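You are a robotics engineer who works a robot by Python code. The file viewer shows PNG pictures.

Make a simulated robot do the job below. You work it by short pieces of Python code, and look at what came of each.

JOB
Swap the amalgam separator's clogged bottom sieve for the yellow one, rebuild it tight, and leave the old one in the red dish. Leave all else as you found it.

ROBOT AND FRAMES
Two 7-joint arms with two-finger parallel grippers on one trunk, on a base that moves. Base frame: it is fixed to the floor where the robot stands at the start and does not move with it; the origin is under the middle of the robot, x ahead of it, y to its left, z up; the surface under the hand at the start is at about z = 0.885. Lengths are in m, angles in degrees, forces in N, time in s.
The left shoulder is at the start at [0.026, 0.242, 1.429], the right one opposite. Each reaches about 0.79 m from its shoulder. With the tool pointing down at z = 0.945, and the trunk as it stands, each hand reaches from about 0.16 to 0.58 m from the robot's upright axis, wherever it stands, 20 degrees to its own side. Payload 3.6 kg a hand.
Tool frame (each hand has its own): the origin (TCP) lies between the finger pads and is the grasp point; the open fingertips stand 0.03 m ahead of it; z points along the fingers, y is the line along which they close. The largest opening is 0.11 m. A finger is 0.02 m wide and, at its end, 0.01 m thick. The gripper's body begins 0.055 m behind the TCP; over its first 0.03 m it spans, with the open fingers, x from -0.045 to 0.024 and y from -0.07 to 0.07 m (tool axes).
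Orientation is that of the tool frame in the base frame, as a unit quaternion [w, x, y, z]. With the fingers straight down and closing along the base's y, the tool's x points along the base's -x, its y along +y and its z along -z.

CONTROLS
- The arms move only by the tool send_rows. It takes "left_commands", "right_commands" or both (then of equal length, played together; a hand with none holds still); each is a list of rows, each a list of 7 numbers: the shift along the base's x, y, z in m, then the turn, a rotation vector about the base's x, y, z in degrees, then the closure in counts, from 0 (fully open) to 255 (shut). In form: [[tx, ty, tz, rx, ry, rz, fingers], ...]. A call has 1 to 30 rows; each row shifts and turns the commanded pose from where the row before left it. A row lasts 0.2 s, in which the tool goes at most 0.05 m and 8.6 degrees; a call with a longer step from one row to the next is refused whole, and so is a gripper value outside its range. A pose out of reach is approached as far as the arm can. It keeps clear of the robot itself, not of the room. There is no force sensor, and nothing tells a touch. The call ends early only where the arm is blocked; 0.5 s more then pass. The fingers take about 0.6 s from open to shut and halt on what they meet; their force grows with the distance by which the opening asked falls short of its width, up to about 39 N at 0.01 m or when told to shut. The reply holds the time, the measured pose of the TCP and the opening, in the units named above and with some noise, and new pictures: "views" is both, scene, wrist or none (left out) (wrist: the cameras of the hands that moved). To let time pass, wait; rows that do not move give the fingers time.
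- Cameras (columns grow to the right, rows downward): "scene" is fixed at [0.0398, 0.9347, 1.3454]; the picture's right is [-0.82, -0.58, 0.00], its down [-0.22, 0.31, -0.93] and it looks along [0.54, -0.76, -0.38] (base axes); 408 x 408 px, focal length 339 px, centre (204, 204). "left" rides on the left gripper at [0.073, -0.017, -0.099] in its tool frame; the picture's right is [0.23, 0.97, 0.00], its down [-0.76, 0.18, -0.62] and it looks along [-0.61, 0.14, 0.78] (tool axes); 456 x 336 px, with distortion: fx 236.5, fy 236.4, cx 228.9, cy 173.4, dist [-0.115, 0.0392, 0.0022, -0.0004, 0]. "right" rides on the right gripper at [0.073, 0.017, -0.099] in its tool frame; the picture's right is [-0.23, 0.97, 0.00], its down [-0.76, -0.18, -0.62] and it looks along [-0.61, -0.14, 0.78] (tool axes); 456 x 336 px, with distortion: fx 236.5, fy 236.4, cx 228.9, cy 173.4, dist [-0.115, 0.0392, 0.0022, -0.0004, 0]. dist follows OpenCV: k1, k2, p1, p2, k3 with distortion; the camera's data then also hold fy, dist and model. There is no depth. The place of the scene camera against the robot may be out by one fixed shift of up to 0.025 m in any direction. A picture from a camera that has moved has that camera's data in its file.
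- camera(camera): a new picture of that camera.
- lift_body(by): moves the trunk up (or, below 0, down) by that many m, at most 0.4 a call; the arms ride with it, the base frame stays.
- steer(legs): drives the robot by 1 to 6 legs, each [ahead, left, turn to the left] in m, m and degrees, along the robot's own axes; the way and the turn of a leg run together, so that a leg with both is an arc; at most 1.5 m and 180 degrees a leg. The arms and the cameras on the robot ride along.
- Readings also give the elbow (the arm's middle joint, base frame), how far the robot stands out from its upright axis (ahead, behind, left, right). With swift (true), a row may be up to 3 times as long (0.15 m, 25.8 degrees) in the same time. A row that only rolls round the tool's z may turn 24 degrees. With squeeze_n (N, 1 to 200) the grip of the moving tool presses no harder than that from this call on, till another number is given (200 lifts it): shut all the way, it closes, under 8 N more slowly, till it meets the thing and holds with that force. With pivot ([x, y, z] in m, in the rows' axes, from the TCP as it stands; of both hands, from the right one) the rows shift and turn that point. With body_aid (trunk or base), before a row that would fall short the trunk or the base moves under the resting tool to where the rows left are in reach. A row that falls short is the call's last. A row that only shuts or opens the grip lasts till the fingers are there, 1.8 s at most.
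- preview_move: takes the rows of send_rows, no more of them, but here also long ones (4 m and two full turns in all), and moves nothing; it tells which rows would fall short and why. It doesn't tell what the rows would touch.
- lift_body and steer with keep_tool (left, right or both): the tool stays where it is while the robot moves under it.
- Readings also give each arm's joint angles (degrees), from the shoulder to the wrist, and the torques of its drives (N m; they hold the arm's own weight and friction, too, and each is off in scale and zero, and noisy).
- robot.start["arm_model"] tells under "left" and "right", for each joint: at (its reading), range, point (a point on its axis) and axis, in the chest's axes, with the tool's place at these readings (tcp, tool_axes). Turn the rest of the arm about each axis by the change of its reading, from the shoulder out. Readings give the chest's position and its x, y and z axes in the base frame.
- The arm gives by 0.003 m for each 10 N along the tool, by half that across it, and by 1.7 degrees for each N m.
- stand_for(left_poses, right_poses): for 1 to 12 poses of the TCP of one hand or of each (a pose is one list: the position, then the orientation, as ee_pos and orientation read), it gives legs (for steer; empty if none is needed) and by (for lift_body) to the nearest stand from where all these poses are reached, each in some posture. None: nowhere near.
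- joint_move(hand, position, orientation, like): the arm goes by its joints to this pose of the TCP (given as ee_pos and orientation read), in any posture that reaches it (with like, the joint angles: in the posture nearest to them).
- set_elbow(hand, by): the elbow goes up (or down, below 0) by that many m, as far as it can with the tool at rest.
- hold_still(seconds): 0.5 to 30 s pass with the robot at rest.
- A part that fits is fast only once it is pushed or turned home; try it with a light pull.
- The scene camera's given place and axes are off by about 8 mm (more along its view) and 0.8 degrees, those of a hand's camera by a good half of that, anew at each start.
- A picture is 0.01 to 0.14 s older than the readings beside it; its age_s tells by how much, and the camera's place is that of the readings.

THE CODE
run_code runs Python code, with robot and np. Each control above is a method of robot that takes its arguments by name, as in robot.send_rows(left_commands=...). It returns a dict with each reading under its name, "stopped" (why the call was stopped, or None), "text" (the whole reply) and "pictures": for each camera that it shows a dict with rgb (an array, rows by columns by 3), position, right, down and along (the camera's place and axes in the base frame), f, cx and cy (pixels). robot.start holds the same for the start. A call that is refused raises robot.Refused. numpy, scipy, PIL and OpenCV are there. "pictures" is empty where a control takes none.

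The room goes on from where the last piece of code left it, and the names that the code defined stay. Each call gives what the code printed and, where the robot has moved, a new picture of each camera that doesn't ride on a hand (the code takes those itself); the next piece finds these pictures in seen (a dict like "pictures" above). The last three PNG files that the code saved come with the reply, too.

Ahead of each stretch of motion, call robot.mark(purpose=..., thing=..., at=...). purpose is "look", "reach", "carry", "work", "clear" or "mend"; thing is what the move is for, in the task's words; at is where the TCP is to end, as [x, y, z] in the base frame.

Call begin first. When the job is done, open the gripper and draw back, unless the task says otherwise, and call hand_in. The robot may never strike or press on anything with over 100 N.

Request:
begin()

```text
The code runs in /workdir/runs/start0.
t: 0.0
left_ee_pos: [0.3483, 0.0187, 1.0964]
left_orientation: [0.0, 0.001, 1.0, 0.0]
left_finger_gap: 0.11
left_joint angles: [48.5, 13.7, -69.3, 103.8, 99.9, -133.4, 126.1]
left_joint torques: [11.32, -2.2, 4.76, 4.26, -0.01, 0.02, 0.15]
left_elbow: [0.262, 0.2897, 1.2261]
right_ee_pos: [0.3745, -0.3452, 1.0586]
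right_orientation: [0.0, 0.0, 1.0, 0.0]
right_finger_gap: 0.1099
right_joint angles: [17.9, -8.0, 26.5, 106.6, 91.1, 162.3, 75.8]
right_joint torques: [10.16, 1.38, -0.99, 5.87, -0.01, 0.03, -0.04]
right_elbow: [0.1407, -0.2097, 1.143]
trunk travel left (down, up): [-0.543, 0.22]
robot x, y, heading: [0.004, 0.0017, 0.2]
stands out: [0.427, 0.278, 0.35, 0.415]
chest position: [0.0065, 0.0004, 1.4296]
chest axes: [[0.9999, 0.0, -0.0167], [0.0, 1.0, 0.0001], [0.0167, -0.0001, 0.9999]]
at 0 s; pictures: scene
```

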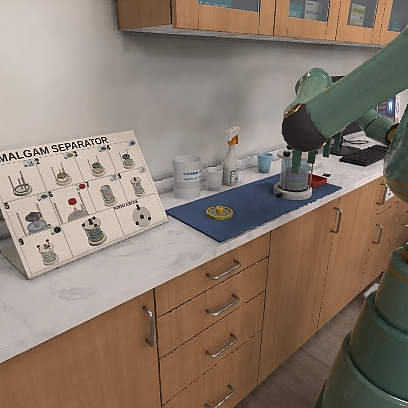

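```python
from PIL import Image
import cv2, json
print({k:v for k,v in robot.start.items() if k not in('pictures','text')})
def save(p,name,s=2,crop=None):
    im=Image.fromarray(p['rgb'])
    if crop: im=im.crop(crop)
    im=im.resize((int(im.width*s),int(im.height*s)),Image.LANCZOS); im.save(name)
P0={}
for c in ['scene','left','right']:
    r=robot.camera(camera=c)
    p=r['pictures'][c]; P0[c]=p
    print(c,{k:v for k,v in p.items() if k!='rgb'})
    save(p,c+'.png',2.5)
```

```text
{'stopped': None, 't': 0.0, 'left_ee_pos': [0.3483, 0.0187, 1.0964], 'left_orientation': [0.0, 0.001, 1.0, 0.0], 'left_finger_gap': 0.11, 'left_joint angles': [48.5, 13.7, -69.3, 103.8, 99.9, -133.4, 126.1], 'left_joint torques': [11.32, -2.2, 4.76, 4.26, -0.01, 0.02, 0.15], 'left_elbow': [0.262, 0.2897, 1.2261], 'right_ee_pos': [0.3745, -0.3452, 1.0586], 'right_orientation': [0.0, 0.0, 1.0, 0.0], 'right_finger_gap': 0.1099, 'right_joint angles': [17.9, -8.0, 26.5, 106.6, 91.1, 162.3, 75.8], 'right_joint torques': [10.16, 1.38, -0.99, 5.87, -0.01, 0.03, -0.04], 'right_elbow': [0.1407, -0.2097, 1.143], 'trunk travel left (down, up)': [-0.543, 0.22], 'robot x, y, heading': [0.004, 0.0017, 0.2], 'stands out': [0.427, 0.278, 0.35, 0.415], 'chest position': [0.0065, 0.0004, 1.4296], 'chest axes': [[0.9999, 0.0, -0.0167], [0.0, 1.0, 0.0001], [0.0167, -0.0001, 0.9999]], 'arm_model': {'left': {'at': [48.47, 13.71, -69.28, 103.79, 99.95, -133.36, 126.09], 'range': [[-66.0, 170.0], [-23.0, 147.0], [-147.0, 147.0], [2.0, 144.0], [-164.0, 164.0], [-164.0, 164.0], [-172.0, 172.0]], 'point': [[0.0195, 0.1738, 0.0002], [0.0195, 0.2418, 0.0002], [0.0876, 0.264, -0.06], [0.2582, 0.2892, -0.1972], [0.3014, 0.2031, -0.1899], [0.3436, 0.0192, -0.1374], [0.3445, 0.0192, -0.1924]], 'axis': [[0.0, -1.0, 0.0001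], [0.6627, 0.0, 0.7489], [-0.7275, -0.237, 0.6439], [-0.5571, -0.3437, -0.756], [-0.2155, 0.939, -0.2681], [-0.7085, 0.5095, 0.4883], [-0.017, -0.0002, 0.9999]], 'slides': [False, False, False, False, False, False, False], 'tcp': [0.3468, 0.0193, -0.3274], 'tool_axes': [[-0.9999, -0.0007, -0.017], [-0.0007, 1.0, 0.0002], [0.017, 0.0002, -0.9999]]}, 'right': {'at': [17.87, -7.97, 26.53, 106.63, 91.05, 162.26, 75.79], 'range': [[-66.0, 170.0], [-23.0, 147.0], [-147.0, 147.0], [2.0, 144.0], [-164.0, 164.0], [-164.0, 164.0], [-172.0, 172.0]], 'point': [[0.0195, -0.1736, 0.0003], [0.0195, -0.2416, 0.0003], [0.048, -0.2286, -0.0879], [0.1398, -0.2113, -0.2875], [0.2244, -0.2538, -0.2681], [0.3707, -0.3446, -0.1747], [0.3716, -0.3445, -0.2297]], 'axis': [[0.0, -1.0, 0.0001], [-0.9517, 0.0, -0.3072], [0.3042, 0.1386, -0.9425], [-0.3869, -0.8861, -0.2552], [0.747, -0.4634, 0.4767], [0.8479, -0.2123, -0.4858], [0.0171, 0.0003, -0.9999]], 'slides': [False, False, False, False, False, False, False], 'tcp': [0.3739, -0.3445, -0.3647], 'tool_axes': [[-0.9999, -0.0001, -0.0171], [-0.0001, 1.0, 0.0003], [0.0171, 0.0003, -0.9999]]}}}
scene {'position': array([0.0398, 0.9347, 1.3454]), 'right': array([-0.8159, -0.5782,  0.    ]), 'down': array([-0.2193,  0.3095, -0.9253]), 'along': array([ 0.535 , -0.755 , -0.3793]), 'f': 339.2, 'cx': 204.0, 'cy': 204.0, 'age_s': 0.11}
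left {'position': array([0.2745, 0.0015, 1.1956]), 'right': array([-2.263e-01,  9.741e-01, -1.000e-04]), 'down': array([0.7616, 0.177 , 0.6233]), 'along': array([ 0.6072,  0.141 , -0.7819]), 'f': 236.5, 'cx': 228.9, 'cy': 173.4, 'fy': 236.4, 'dist': array([-0.115 ,  0.0392,  0.0022, -0.0004,  0.    ]), 'model': 'radial', 'age_s': 0.094}
right {'position': array([ 0.3006, -0.3277,  1.1579]), 'right': array([0.2255, 0.9743, 0.0016]), 'down': array([ 0.7619, -0.1774,  0.6229]), 'along': array([ 0.6071, -0.1393, -0.7823]), 'f': 236.5, 'cx': 228.9, 'cy': 173.4, 'fy': 236.4, 'dist': array([-0.115 ,  0.0392,  0.0022, -0.0004,  0.    ]), 'model': 'radial', 'age_s': 0.112}
at 0 s; pictures: scene.png, left.png, right.png
```

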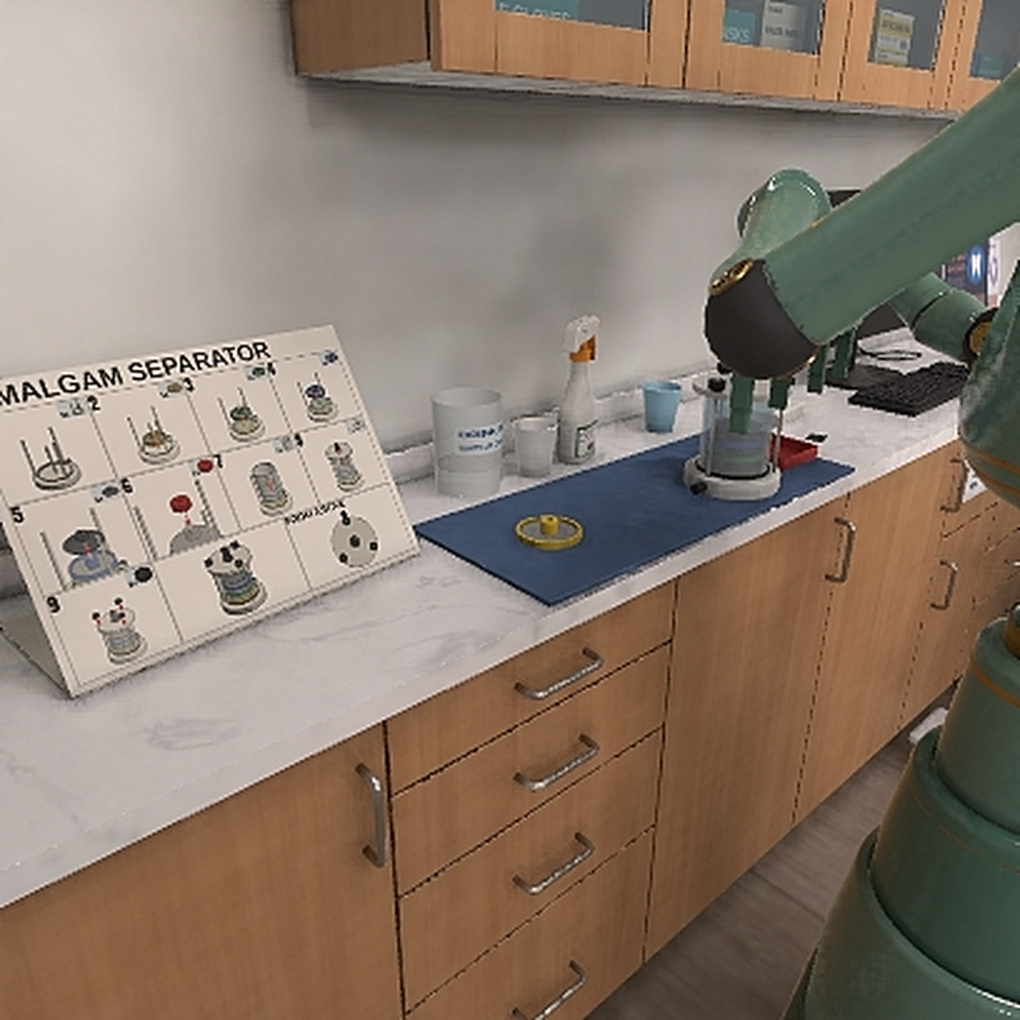

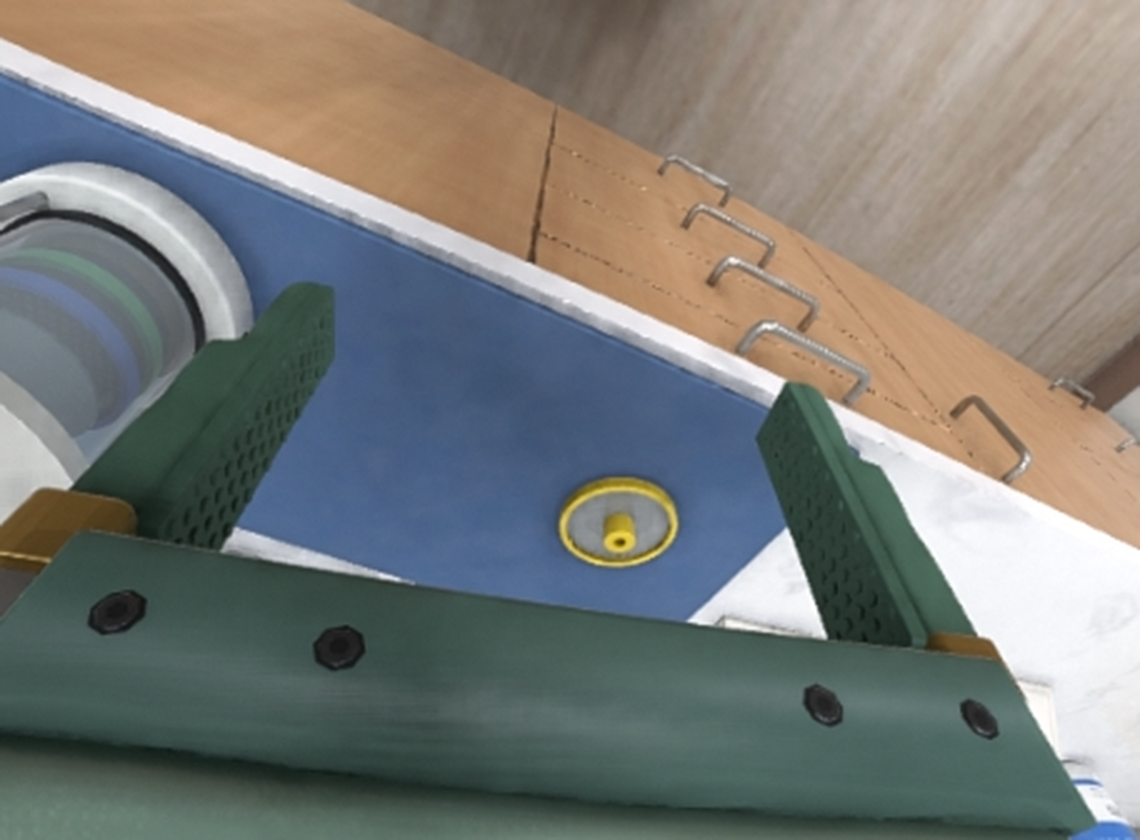

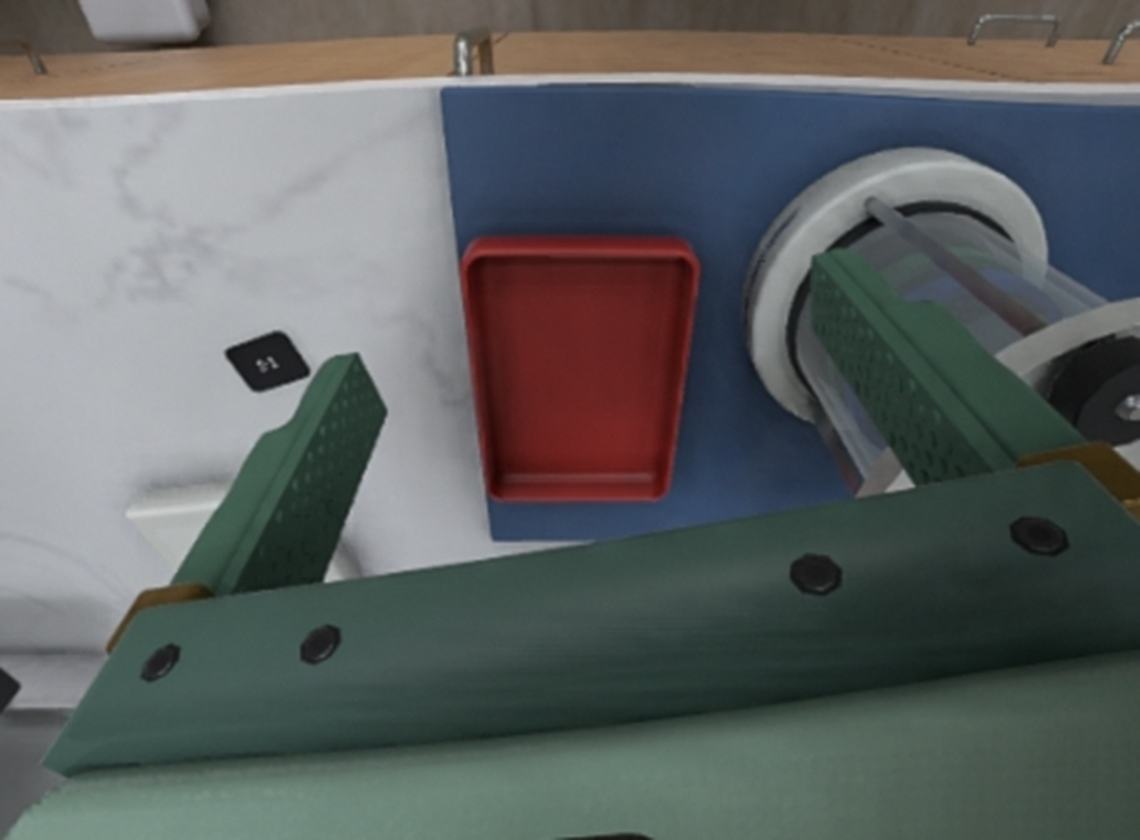

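```python
def avg(c,n=6):
    ps=[robot.camera(camera=c)['pictures'][c] for i in range(n)]
    p=dict(ps[-1]); p['rgb']=np.mean([q['rgb'].astype(float) for q in ps],0).round().astype(np.uint8)
    return p
S=avg('scene',10)
save(S,'card.png',7,(0,125,175,285))
save(S,'sep.png',10,(255,125,345,215))
```

```text
at 0 s; pictures: card.png, sep.png
```

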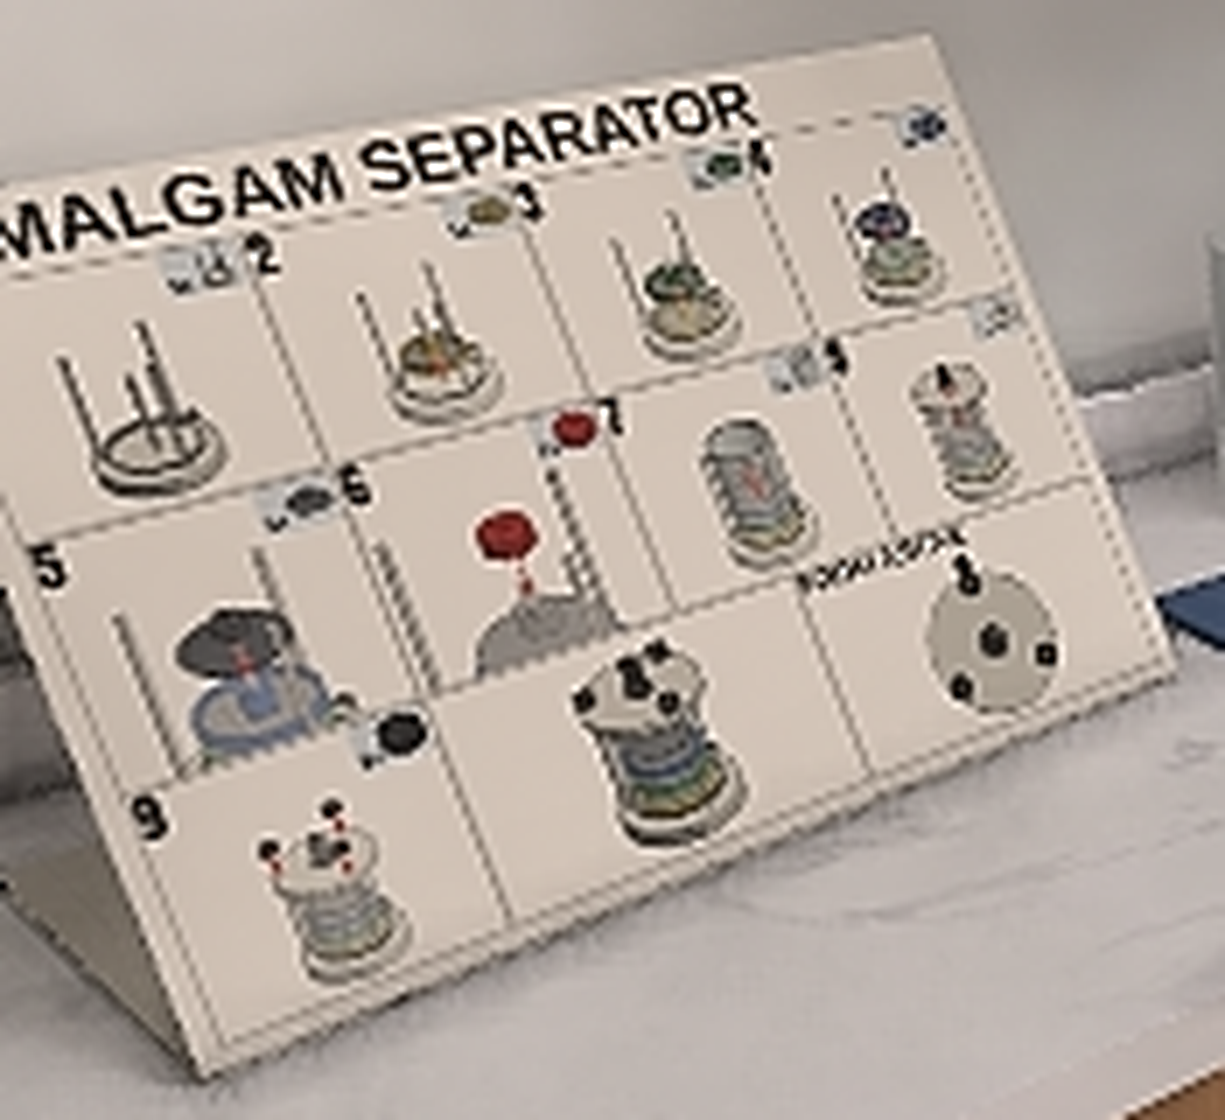

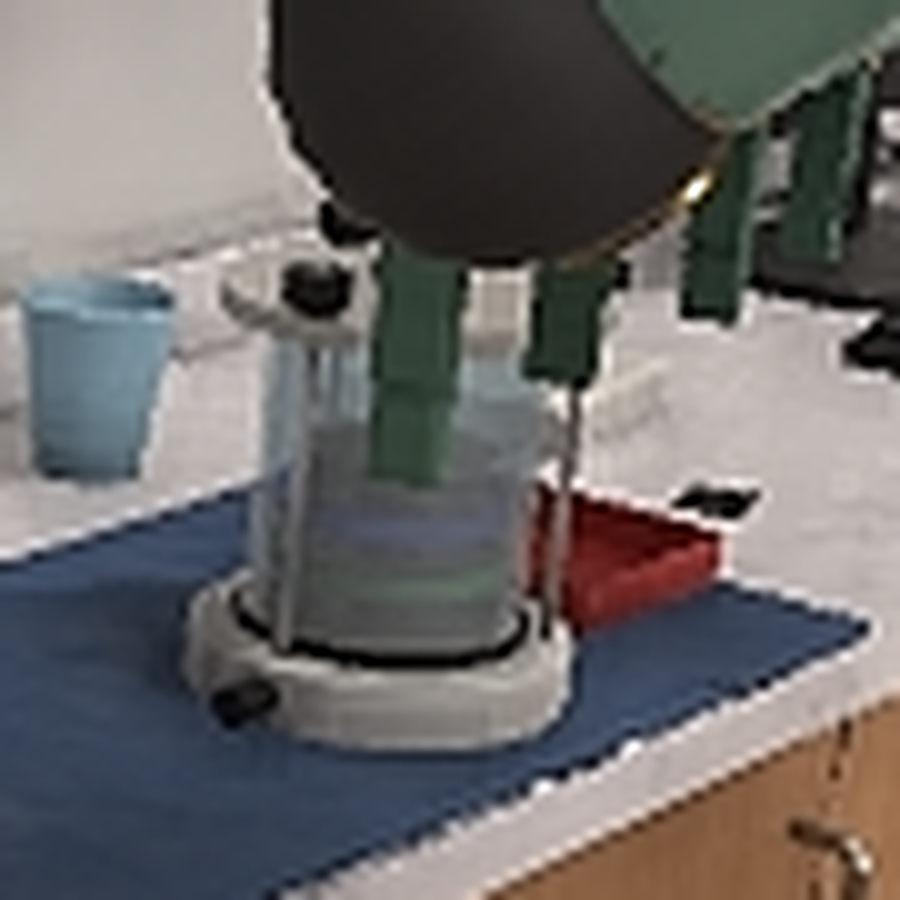

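```python
from scipy.spatial.transform import Rotation as Rot
from scipy.optimize import least_squares
np.set_printoptions(precision=4,suppress=True,linewidth=160)
def Kmat(p): return np.array([[p['f'],0,p['cx']],[0,p.get('fy',p['f']),p['cy']],[0,0,1.]])
def Rc(p): return np.array([p['right'],p['down'],p['along']]).T
def ray(p,u,v):
    d=np.array(p.get('dist',np.zeros(5)),float)
    x=cv2.undistortPointsIter(np.array([[[u,v]]],float),Kmat(p),d,None,None,(cv2.TERM_CRITERIA_COUNT|cv2.TERM_CRITERIA_EPS,50,1e-9))[0,0]
    r=Rc(p)@np.array([x[0],x[1],1.]); return r/np.linalg.norm(r)
def onz(p,u,v,z):
    r=ray(p,u,v); o=np.array(p['position']); return o+r*(z-o[2])/r[2]
def proj(p,X):
    X=np.atleast_2d(np.array(X,float)); c=(X-np.array(p['position']))@Rc(p)
    x=c[:,0]/c[:,2]; y=c[:,1]/c[:,2]
    k1,k2,p1,p2,k3=np.array(p.get('dist',np.zeros(5)),float)
    r2=x*x+y*y; g=1+k1*r2+k2*r2**2+k3*r2**3
    xd=x*g+2*p1*x*y+p2*(r2+2*x*x); yd=y*g+p1*(r2+2*y*y)+2*p2*x*y
    return np.c_[p['f']*xd+p['cx'],p.get('fy',p['f'])*yd+p['cy']]
def tri(obs):
    A=np.zeros((3,3));b=np.zeros(3)
    for p,u,v in obs:
        r=ray(p,u,v);M=np.eye(3)-np.outer(r,r);A+=M;b+=M@np.array(p['position'])
    X=np.linalg.solve(A,b)
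    return X,[ (proj(p,X)[0]-[u,v]).round(1) for p,u,v in obs]
L0=avg('left',6);R0=avg('right',6)
z=0.888
print('yellow L',onz(L0,619/2.5,520/2.5,z+0.005),'S',onz(S,549/2.5,532/2.5,z+0.005))
print(tri([(L0,620/2.5,541/2.5),(S,549/2.5,519/2.5)]))
for n,(u,v) in dict(matFR=(442,88),matBR=(492,540),d1=(465,240),d2=(697,240),d3=(668,500),d4=(488,500),matF=(1100,108)).items():
    print(n,onz(R0,u/2.5,v/2.5,z if 'mat' in n else z+0.02))
for n,(u,v) in dict(matFL=(551,604),matBL=(415,527),matFR=(853,467),cup=(535,472),jar=(468,490),spray=(578,460),bcup=(660,430),card1=(74,696),card2=(420,553)).items():
    print('S',n,onz(S,u/2.5,v/2.5,z))
# card rectified
src=np.float32([[203/7+0,1078/7+125],[1177/7,675/7+125],[932/7,37/7+125],[-150/7,205/7+125]])
dst=np.float32([[0,1000],[1300,1000],[1300,0],[0,0]])
H=cv2.getPerspectiveTransform(src,dst)
Image.fromarray(cv2.warpPerspective(S['rgb'],H,(1300,1000),flags=cv2.INTER_CUBIC)).save('cardr.png')
save(R0,'r.png',6,(280,40,456,220)); save(L0,'l.png',6,(0,50,150,230))
```

```text
yellow L [0.5817 0.1085 0.893 ] S [0.5915 0.067  0.893 ]
(array([0.5679, 0.1029, 0.9284]), [array([-0.1,  0.9]), array([0.3, 0.4])])
matFR [ 0.321  -0.3868  0.888 ]
matBR [ 0.5884 -0.4503  0.888 ]
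d1 [ 0.3792 -0.3933  0.908 ]
d2 [ 0.4018 -0.295   0.908 ]
d3 [ 0.5568 -0.328   0.908 ]
d4 [ 0.5324 -0.4325  0.908 ]
matF [ 0.3858 -0.113   0.888 ]
S matFL [0.4871 0.2241 0.888 ]
S matBL [0.7549 0.1483 0.888 ]
S matFR [ 0.3372 -0.4477  0.888 ]
S cup [ 0.7449 -0.1294  0.888 ]
S jar [ 0.7827 -0.004   0.888 ]
S spray [ 0.7194 -0.2197  0.888 ]
S bcup [ 0.6842 -0.4539  0.888 ]
S card1 [0.7518 0.6285 0.888 ]
S card2 [0.6949 0.2072 0.888 ]
at 0 s; pictures: cardr.png, r.png, l.png
```

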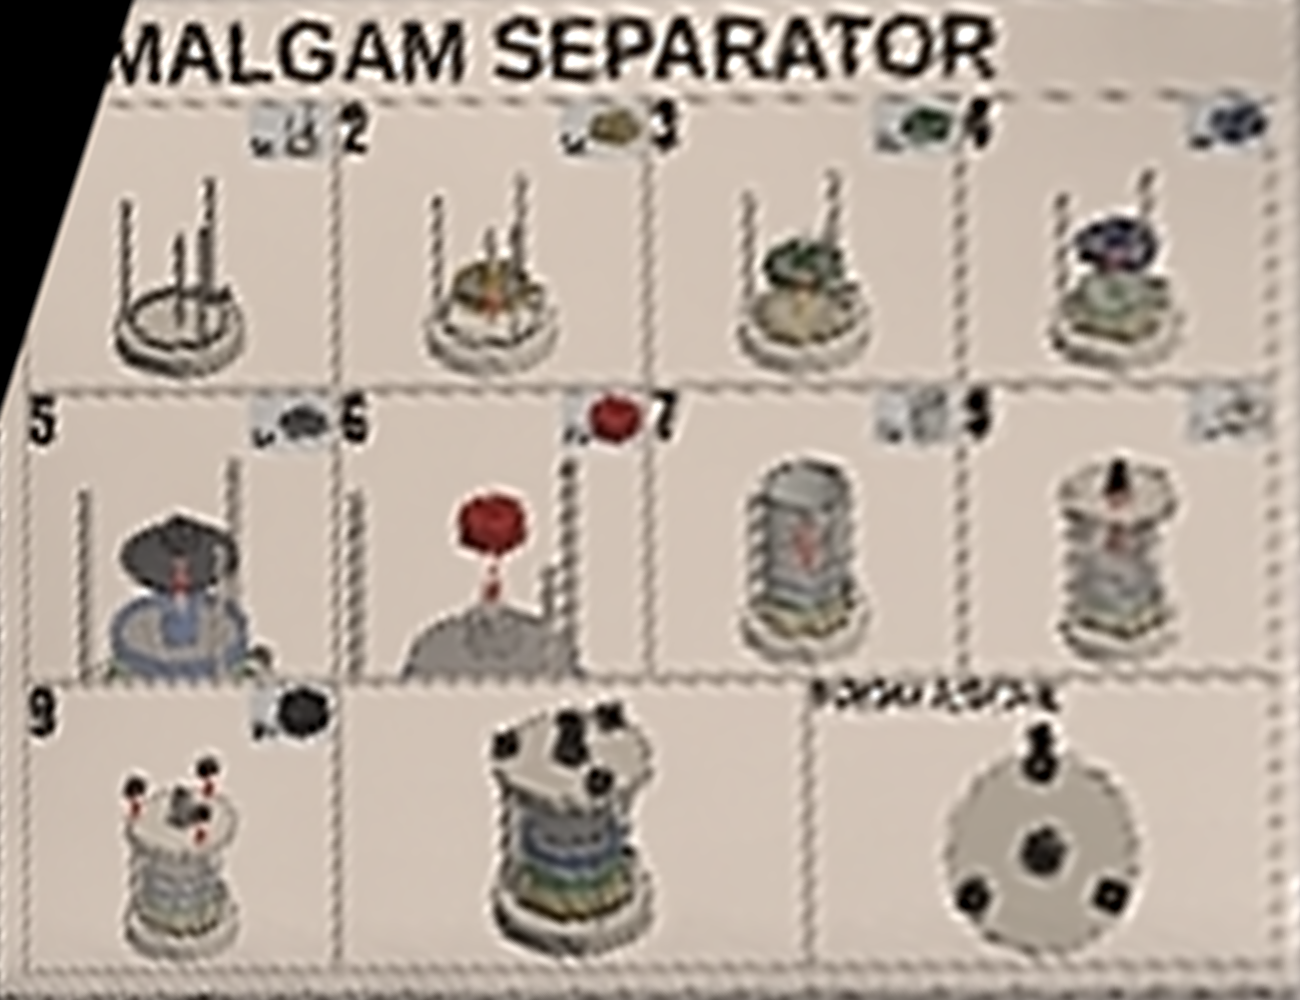

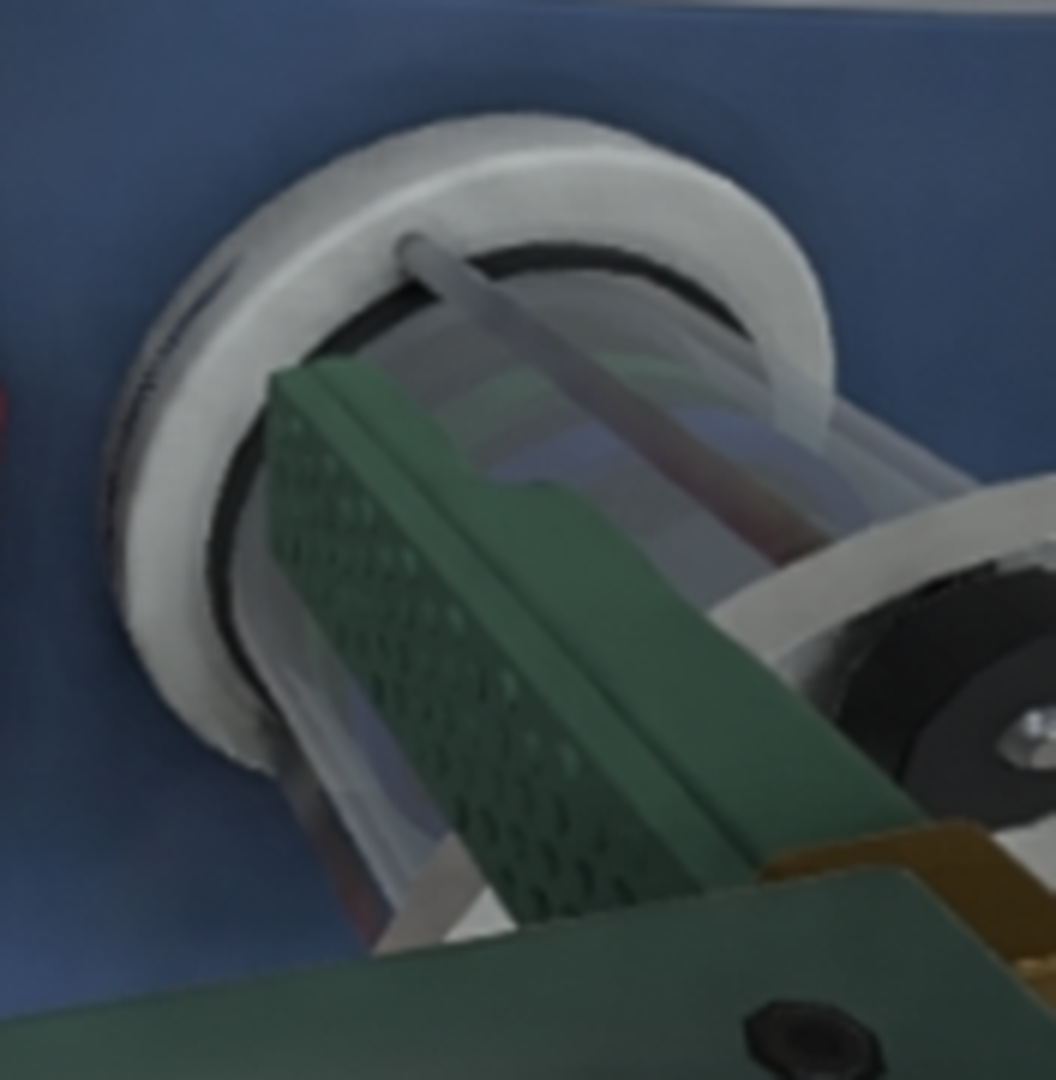

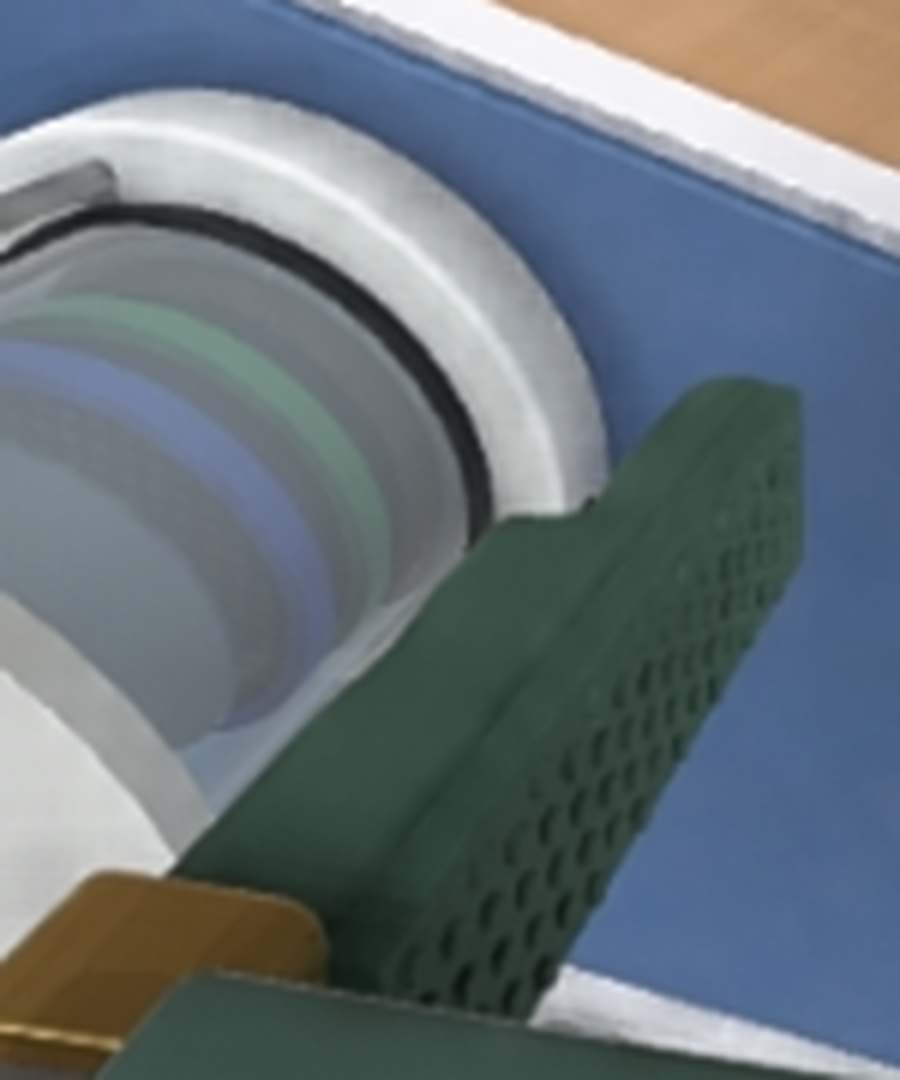

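```python
def Rp(u,v): return (R0,280+u/6-0.5,40+v/6-0.5)
def Lp(u,v): return (L0,u/6-0.5,50+v/6-0.5)
def Sp(u,v): return (S,255+u/10-0.5,125+v/10-0.5)
bot=[Rp(*a) for a in [(102,480),(115,400),(160,315),(240,230),(340,160),(440,120),(520,112),(600,120)]]+[Lp(*a) for a in [(200,90),(300,108),(400,160),(500,250),(570,350),(605,450)]]
top=[Rp(*a) for a in [(125,600),(135,490),(190,380),(280,280),(400,195),(520,152),(620,148),(720,180),(800,260),(832,360),(170,700),(240,765)]]+[Lp(*a) for a in [(50,135),(150,122),(250,150),(350,205),(450,290),(520,380),(558,480)]]
gas=[Rp(*a) for a in [(205,570),(222,470),(350,320),(480,255),(570,241),(660,262),(730,310),(225,660)]]+[Lp(*a) for a in [(30,235),(130,203),(220,220),(320,272),(410,355),(470,440),(495,510)]]
def fitc(obs,x0):
    def f(x): return [np.linalg.norm(onz(p,u,v,x[2])[:2]-x[:2])-x[3] for p,u,v in obs]
    r=least_squares(f,x0); return r.x,np.std(r.fun)
for o in (bot,top,gas): print(fitc(o,[0.46,-0.19,0.9,0.07]))
print('rod foot',tri([Rp(412,250),Lp(100,180),Sp(545,635)]),tri([Rp(412,250),Lp(100,180)]))
print('nut top',tri([Rp(1040,735),Sp(590,258)]))
C=np.array([0.46,-0.19])
print(robot.start['text'][:100])
```

```text
(array([ 0.4535, -0.2113,  0.9158,  0.0754]), np.float64(0.0022917217236577553))
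(array([ 0.4508, -0.2109,  0.925 ,  0.0664]), np.float64(0.00279174664962005))
(array([ 0.4527, -0.2108,  0.9296,  0.0538]), np.float64(0.003399004733136385))
rod foot (array([ 0.397 , -0.2261,  0.9306]), [array([3. , 4.9]), array([-4.3, -3. ]), array([0.2, 1.1])]) (array([ 0.3979, -0.226 ,  0.9249]), [array([0.7, 4. ]), array([-0.3, -3.6])])
nut top (array([ 0.3955, -0.2276,  1.0685]), [array([3.4, 9.7]), array([0.9, 1.2])])
t: 0.0
left_ee_pos: [0.3483, 0.0187, 1.0964]
left_orientation: [0.0, 0.001, 1.0, 0.0]
left_finger_ga
at 0 s; pictures: none, as the robot has not moved
```

```python
from PIL import ImageDraw
def Rq(q): return Rot.from_quat([q[1],q[2],q[3],q[0]]).as_matrix()
def zoom(p,crop,s,pts=(),lines=(),gam=1.0,grid=0):
    a=(255*(p['rgb']/255.)**gam).astype(np.uint8)
    im=Image.fromarray(a).crop(crop); im=im.resize((int(im.width*s),int(im.height*s)),Image.BICUBIC)
    d=ImageDraw.Draw(im)
    T=lambda uv:((uv[0]+0.5-crop[0])*s,(uv[1]+0.5-crop[1])*s)
    for uv in pts:
        x,y=T(uv); d.ellipse((x-2.5,y-2.5,x+2.5,y+2.5),outline=(255,0,0))
    for l in lines: d.line([T(uv) for uv in l],fill=(255,255,0),width=1)
    if grid:
        for u in range(-(-crop[0]//grid)*grid,crop[2],grid):
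            x,_=T((u,0)); d.line((x,0,x,8),fill=(255,0,255)); d.text((x+2,8),str(u),fill=(255,0,255))
        for v in range(-(-crop[1]//grid)*grid,crop[3],grid):
            _,y=T((0,v)); d.line((0,y,8,y),fill=(255,0,255)); d.text((10,y-5),str(v),fill=(255,0,255))
    return im
def hcat(ims,name):
    W=sum(i.width for i in ims);H=max(i.height for i in ims);o=Image.new('RGB',(W,H));x=0
    for i in ims: o.paste(i,(x,0));x+=i.width
    o.save(name)
st=robot.start
for p,h in((R0,'right'),(L0,'left')):
    R=Rq(st[h+'_orientation']);t=np.array(st[h+'_ee_pos'])
    print(h,R.T@(p['position']-t),'\n',R.T@Rc(p))
    ls=[]
    for sy in(-1,1):
        ls.append(proj(p,[t+R@np.array([x,sy*0.055,z]) for x,z in[(0.01,-0.03),(0.01,0),(0.01,0.03),(-0.01,0.03),(-0.01,0),(-0.01,-0.03)]]))
    c=[(70,120,180,250),(305,85,415,215)] if h=='right' else [(40,100,150,230),(290,140,400,270)]
    hcat([zoom(p,k,7,lines=ls,gam=0.7,grid=10) for k in c],h+'.png')
```

```text
right [ 0.0739  0.0175 -0.0993] 
 [[-0.2255 -0.7619 -0.6071]
 [ 0.9743 -0.1774 -0.1393]
 [-0.0016 -0.6229  0.7823]]
left [ 0.0738 -0.0173 -0.0992] 
 [[ 0.2282 -0.7612 -0.6069]
 [ 0.9736  0.1785  0.1422]
 [ 0.0001 -0.6233  0.7819]]
at 0 s; pictures: right.png, left.png
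```

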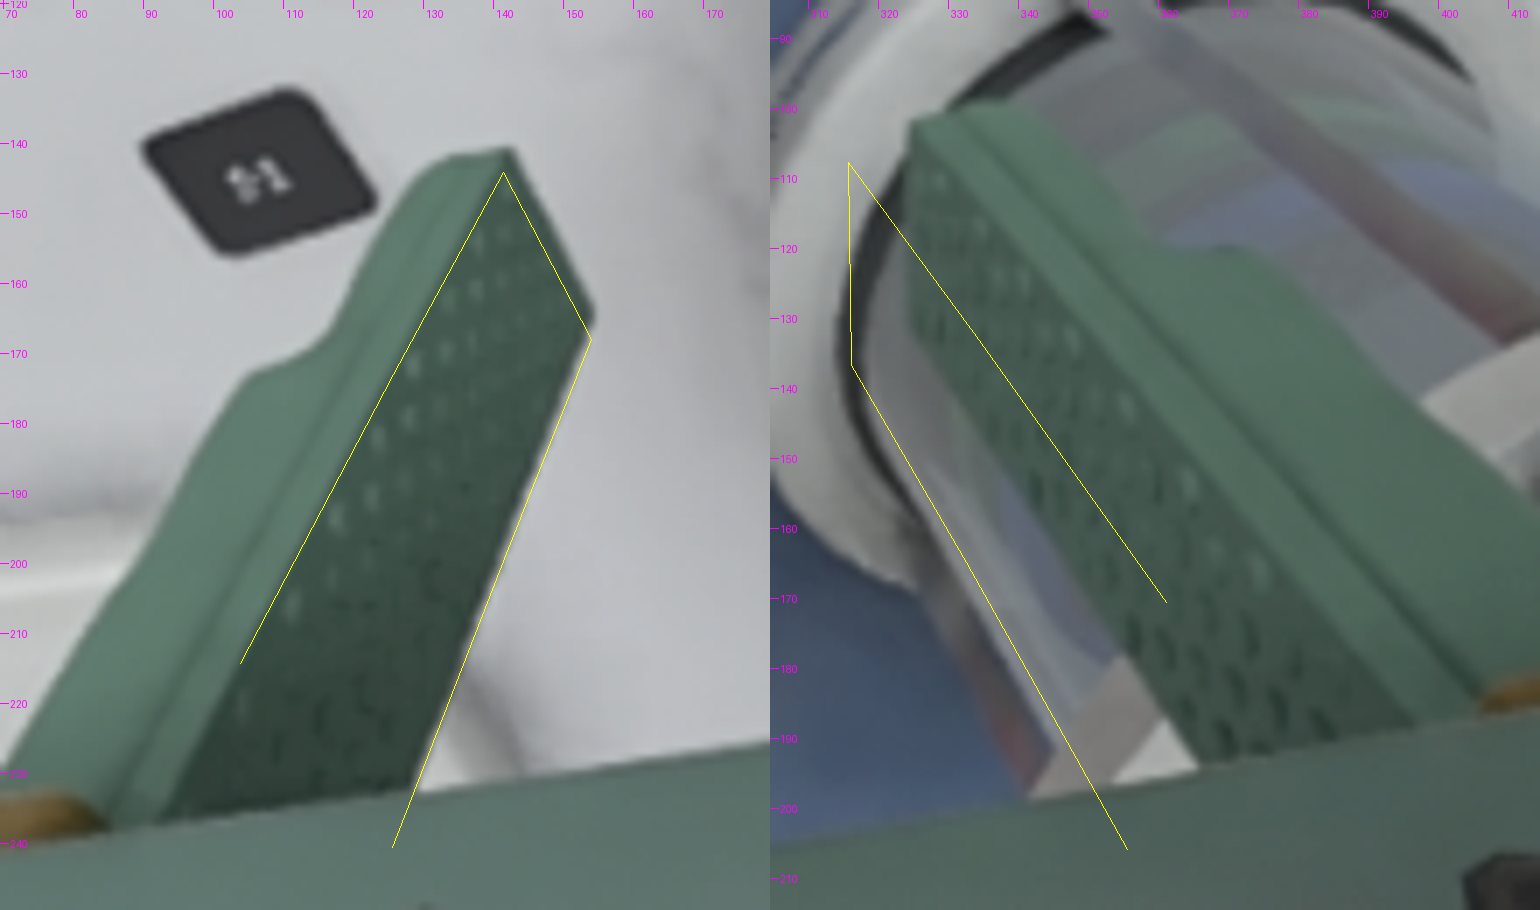

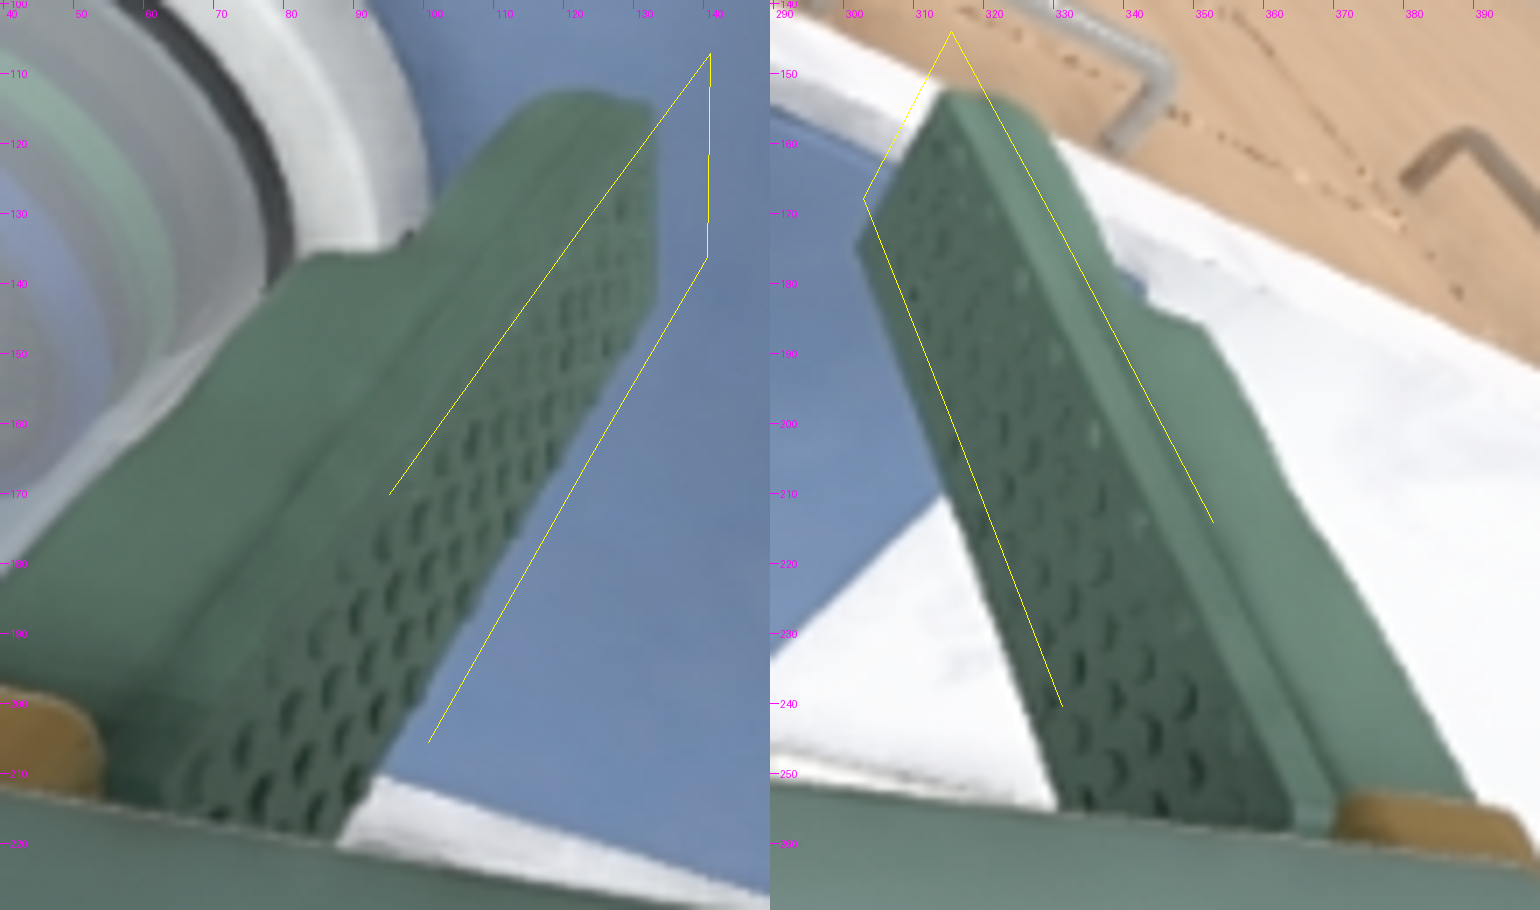

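```python
NOM={}
for p,h in((R0,'right'),(L0,'left')):
    R=Rq(st[h+'_orientation']);t=np.array(st[h+'_ee_pos'])
    Rr=Rot.from_matrix(R.T@Rc(p)).as_matrix()
    NOM[h]=(R.T@(p['position']-t),Rr)
def corr(p,h,x):
    # tool pose implied by the nominal camera pose, then corrected camera
    t0,R0_=NOM[h]; Rt=Rot.from_matrix(Rc(p)).as_matrix()@R0_.T; tt=np.array(p['position'])-Rt@t0
    Rn=Rt@R0_@Rot.from_rotvec(np.radians(x[3:6])).as_matrix()
    q=dict(p); q['position']=tt+Rt@(t0+R0_@(np.array(x[:3])/1000)); q['right'],q['down'],q['along']=Rn.T
    q['tcp']=tt;q['Rt']=Rt
    return q
FO={'right':dict(pts=[(0.01,-1,142.5,140.6),(-0.01,-1,154.6,164.8),(0.01,1,324.2,101.6),(-0.01,1,324.2,131.6)],
                 edg=[(0.01,-1,93.1,235.9),(-0.01,-1,128.4,232.4),(0.01,1,397.1,187.6),(-0.01,1,365.9,194.1)]),
    'left':dict(pts=[(0.01,-1,133.1,114.2),(-0.01,-1,133.5,142.8),(0.01,1,314.1,152.1),(-0.01,1,301.6,174.5)],
                 edg=[(-0.01,-1,87.4,220.2),(-0.01,1,330.9,254.9),(0.01,1,364.5,257.8)])}
def fres(h,p,x,zt=0.03,hw=0.055,wx=1):
    q=corr(p,h,x);r=[]
    for xx,sy,u,v in FO[h]['pts']: r+=list(proj(q,q['tcp']+q['Rt']@[xx*wx,sy*hw,zt])[0]-[u,v])
    for xx,sy,u,v in FO[h]['edg']:
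        d=ray(q,u,v);a=q['tcp']+q['Rt']@[xx*wx,sy*hw,0];n=np.cross(d,q['Rt'][:,2]);n/=np.linalg.norm(n)
        r.append((a-q['position'])@n/0.1*236)
    return np.array(r)
CAL={}
for p,h in((R0,'right'),(L0,'left')):
    r=least_squares(lambda x:np.r_[fres(h,p,x)/0.5,x/np.array([3,3,5,.4,.4,.4])],np.zeros(6)); CAL[h]=r.x
    print(h,r.x,fres(h,p,r.x).round(1))
R1=corr(R0,'right',CAL['right']);L1=corr(L0,'left',CAL['left'])
sw=lambda o:[(R1 if p is R0 else L1 if p is L0 else p,u,v) for p,u,v in o]
for o in (bot,top,gas): print(fitc(sw(o),[0.46,-0.19,0.9,0.07]))
print('rod foot',tri(sw([Rp(412,250),Lp(100,180)])))
print(tri([(L1,620/2.5,541/2.5),(S,549/2.5,519/2.5)]))
```

```text
right [-3.921   1.7244  6.3002 -0.0665  0.3862  0.2687] [-0.4 -0.5  0.5  0.5  0.2 -0.4 -0.   0.2 -1.1  1.2  0.1 -0.6]
left [ 3.4207 -5.1401  4.7582 -0.0333 -0.2782 -0.1026] [ 0.1 -0.5  0.   0.5  0.1 -1.  -0.3  0.9  0.3 -1.3  1.1]
(array([ 0.4566, -0.2111,  0.8957,  0.0698]), np.float64(0.0005228828998576414))
(array([ 0.4573, -0.211 ,  0.915 ,  0.0683]), np.float64(0.0006356859588618662))
(array([ 0.4576, -0.2114,  0.9194,  0.0543]), np.float64(0.0009197227164953467))
rod foot (array([ 0.4013, -0.2276,  0.9167]), [array([0.1, 0.5]), array([-0. , -0.4])])
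(array([0.5655, 0.1034, 0.9265]), [array([-0.2,  2.7]), array([0.8, 1.2])])
at 0 s; pictures: none, as the robot has not moved
```

```python
z=0.892
for n,(u,v) in dict(matFR=(442,88),matBR=(492,540),d1=(465,240),d2=(697,240),d3=(668,500),d4=(488,500),matF=(1100,108),edge=(450,76),edge2=(1100,84)).items():
    print(n,onz(R1,u/2.5-.5,v/2.5-.5,z if 'd'!=n[0] else z+0.02))
for n,(u,v) in dict(m1=(5,75),m2=(760,405),mB=(240,530),mB2=(410,580),mL=(790,528),mL2=(692,620),yel=(619,522)).items():
    print(n,onz(L1,u/2.5-.5,v/2.5-.5,z))
def zat(p,u,v,xy):
    r=ray(p,u,v);o=np.array(p['position']);s=((np.array(xy)-o[:2])@r[:2])/(r[:2]@r[:2]);X=o+s*r
    return X
print('rod top',zat(*sw([Rp(1040,735)])[0],(0.4013,-0.2276)))
# column silhouette
for u,v in[(785,1020),(812,960),(850,880),(880,830),(920,740),(975,640)]:
    r=ray(S,u/2.5,v/2.5);o=S['position'];s=-(o[:2]@r[:2])/(r[:2]@r[:2]);X=o+s*r;print('col',X,np.linalg.norm(X[:2]))
qd=[0,0,1,0]
print(robot.stand_for(right_poses=[[0.575,0.105,0.925]+qd,[0.457,-0.211,0.94]+qd,[0.457,-0.211,1.22]+qd,[0.46,-0.36,0.93]+qd])['text'])
```

```text
matFR [ 0.3249 -0.3883  0.892 ]
matBR [ 0.5837 -0.4499  0.892 ]
d1 [ 0.381  -0.3946  0.912 ]
d2 [ 0.4032 -0.2995  0.912 ]
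d3 [ 0.5533 -0.3316  0.912 ]
d4 [ 0.529  -0.4325  0.912 ]
matF [ 0.3882 -0.1214  0.892 ]
edge [ 0.3216 -0.3838  0.892 ]
edge2 [ 0.3786 -0.1245  0.892 ]
m1 [ 0.356  -0.2458  0.892 ]
m2 [0.454  0.1642 0.892 ]
mB [ 0.6537 -0.173   0.892 ]
mB2 [ 0.6816 -0.0393  0.892 ]
mL [0.5535 0.2339 0.892 ]
mL2 [0.6812 0.2032 0.892 ]
yel [0.5755 0.107  0.892 ]
rod top [ 0.4008 -0.2272  1.0573]
col [0.2041 0.0374 0.2352] 0.20752730804994307
col [0.1853 0.0298 0.3568] 0.18763546421469546
col [0.1601 0.0211 0.5055] 0.161510854949276
col [0.1392 0.015  0.5931] 0.140014426056888
col [0.1186 0.0101 0.7324] 0.11905195242354784
col [0.0888 0.0047 0.8724] 0.08892261649157392
legs: [[0.15, 0.15, 0.0]]
by: -0.1
at 0 s; pictures: scene
```

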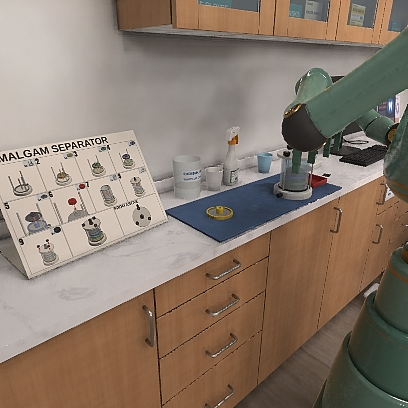

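```python
AM=st['arm_model']
last=dict(st)
def chest(rd=None,dz=0):
    rd=rd or last
    return np.array(rd['chest position'])+[0,0,dz],np.array(rd['chest axes']).T
def fk(h,q,dz=0,full=False):
    m=AM[h];R=np.eye(3);t=np.zeros(3);pts=[];axs=[]
    for i in range(7):
        a=np.array(m['axis'][i]);a=a/np.linalg.norm(a);p=np.array(m['point'][i])
        pts.append(R@p+t);axs.append(R@a)
        Ri=Rot.from_rotvec(a*np.radians(q[i]-m['at'][i])).as_matrix()
        t=R@(p-Ri@p)+t;R=R@Ri
    cp,cR=chest(dz=dz)
    pos=cp+cR@(R@np.array(m['tcp'])+t);Rt=cR@R@np.array(m['tool_axes']).T
    if full: return pos,Rt,np.array([cp+cR@p for p in pts]),np.array([cR@a for a in axs])
    return pos,Rt
def ik(h,pos,R,q0,dz=0,w=0.002):
    rg=np.array(AM[h]['range']);q0=np.clip(q0,rg[:,0]+1,rg[:,1]-1)
    def f(q):
        p,Rt=fk(h,q,dz); return np.r_[(p-pos)*1000,np.degrees(Rot.from_matrix(Rt@R.T).as_rotvec())*3,(q-q0)*w]
    r=least_squares(f,q0,bounds=(rg[:,0],rg[:,1])); return r.x,np.linalg.norm(r.fun[:6])
RD=np.array([[-1,0,0],[0,1,0],[0,0,-1.]])
def Rz(a): return Rot.from_euler('z',a,degrees=True).as_matrix()
def Rdown(yaw): return Rz(yaw)@RD          # camera stands toward azimuth 180+yaw
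def Rtilt(az,th):                           # wrist leans toward azimuth az, camera on top
    s=np.array([np.cos(np.radians(az)),np.sin(np.radians(az)),0]);u=np.array([0,0,1.]);t=np.radians(th)
    zz=-np.sin(t)*s-np.cos(t)*u; xx=-np.cos(t)*s+np.sin(t)*u
    return np.c_[xx,np.cross(zz,xx),zz]
def quat(R):
    q=Rot.from_matrix(R).as_quat();return [float(q[3]),float(q[0]),float(q[1]),float(q[2])]
qR=np.array(st['right_joint angles']);qL=np.array(st['left_joint angles'])
C=np.array([0.457,-0.211])
rng=np.random.default_rng(0)
def sols(h,pos,R,dz,n=14):
    rg=np.array(AM[h]['range']);out=[]
    for i in range(n):
        q0=(qR if h=='right' else qL).copy()
        if i: q0=q0+rng.normal(0,1,7)*[20,20,20,10,90,100,100]
        q,e=ik(h,np.array(pos),R,q0,dz)
        if e<1: out.append(q.round())
    return out
for dz in (-0.1,):
  for nm,pos,R in [('nut',[0.401,-0.2275,1.075],Rdown(0)),('tubeup',[0.457,-0.211,1.22],Rdown(0)),('sieve137',np.r_[C,0.94]-0.02*Rtilt(136.6,50)[:,2],Rtilt(136.6,50)),('sieve257',np.r_[C,0.94]-0.02*Rtilt(256.6,50)[:,2],Rtilt(256.6,50)),('yel',np.r_[0.575,0.107,0.915]-0.02*Rtilt(210,50)[:,2],Rtilt(210,50))]:
    print(nm,dz)
    for q in sols('right',pos,R,dz,8): print('   ',q,fk('right',q,dz,True)[2][3])
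```

```text
nut -0.1
    [  55.   46.  -57.  113.  117. -131.  105.] [ 0.2251 -0.4487  1.2049]
    [ 41.  36. -36. 113. 163. 164. 155.] [ 0.2131 -0.4108  1.1439]
tubeup -0.1
sieve137 -0.1
    [ 10.   5. -31. 101. 105. 109.  34.] [ 0.0999 -0.2535  1.0252]
    [  0. -23.  -6. 101.  99.  78.  27.] [ 0.0504 -0.1165  1.043 ]
    [  1. -20.  -8. 101.  99.  81.  27.] [ 0.0552 -0.1307  1.0377]
    [  3. -10. -17. 101. 101.  93.  29.] [ 0.0649 -0.1787  1.0249]
    [  8.   1. -27. 101. 104. 105.  33.] [ 0.0902 -0.2334  1.0229]
    [  2. -16. -12. 101. 100.  86.  28.] [ 0.0601 -0.1494  1.0318]
sieve257 -0.1
    [ 43. -22.  67.  84. 104. 160. 168.] [ 0.235  -0.1492  1.1149]
    [  22.   -4.   29.   84.  164.  140. -145.] [ 0.162  -0.2336  1.0473]
    [  45.  -23.   71.   84.   59. -159.  124.] [ 0.24   -0.1446  1.122 ]
    [  25.   -8.   36.   84.  151.  146. -155.] [ 0.1745 -0.2148  1.0548]
    [ 39. -20.  61.  84. 110. 160. 172.] [ 0.2233 -0.1584  1.1005]
    [  24.   -6.   33.   84.  157.  144. -151.] [ 0.1707 -0.2244  1.0521]
    [ 45. -23.  69.  84. 102. 159. 167.] [ 0.2406 -0.1443  1.1227]
    [ 39. -20.  61.  84. 110. 160. 172.] [ 0.2233 -0.1584  1.1005]
yel -0.1
    [ 29. -23. -18.  53. 161.  43. -15.] [ 0.184  -0.111   1.0922]
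    [ 29. -23. -18.  53. 161.  43. -15.] [ 0.184  -0.111   1.0922]
    [  77.  -12. -136.   53. -164.   29.   99.] [ 0.3131 -0.1564  1.2368]
at 0 s; pictures: none, as the robot has not moved
```

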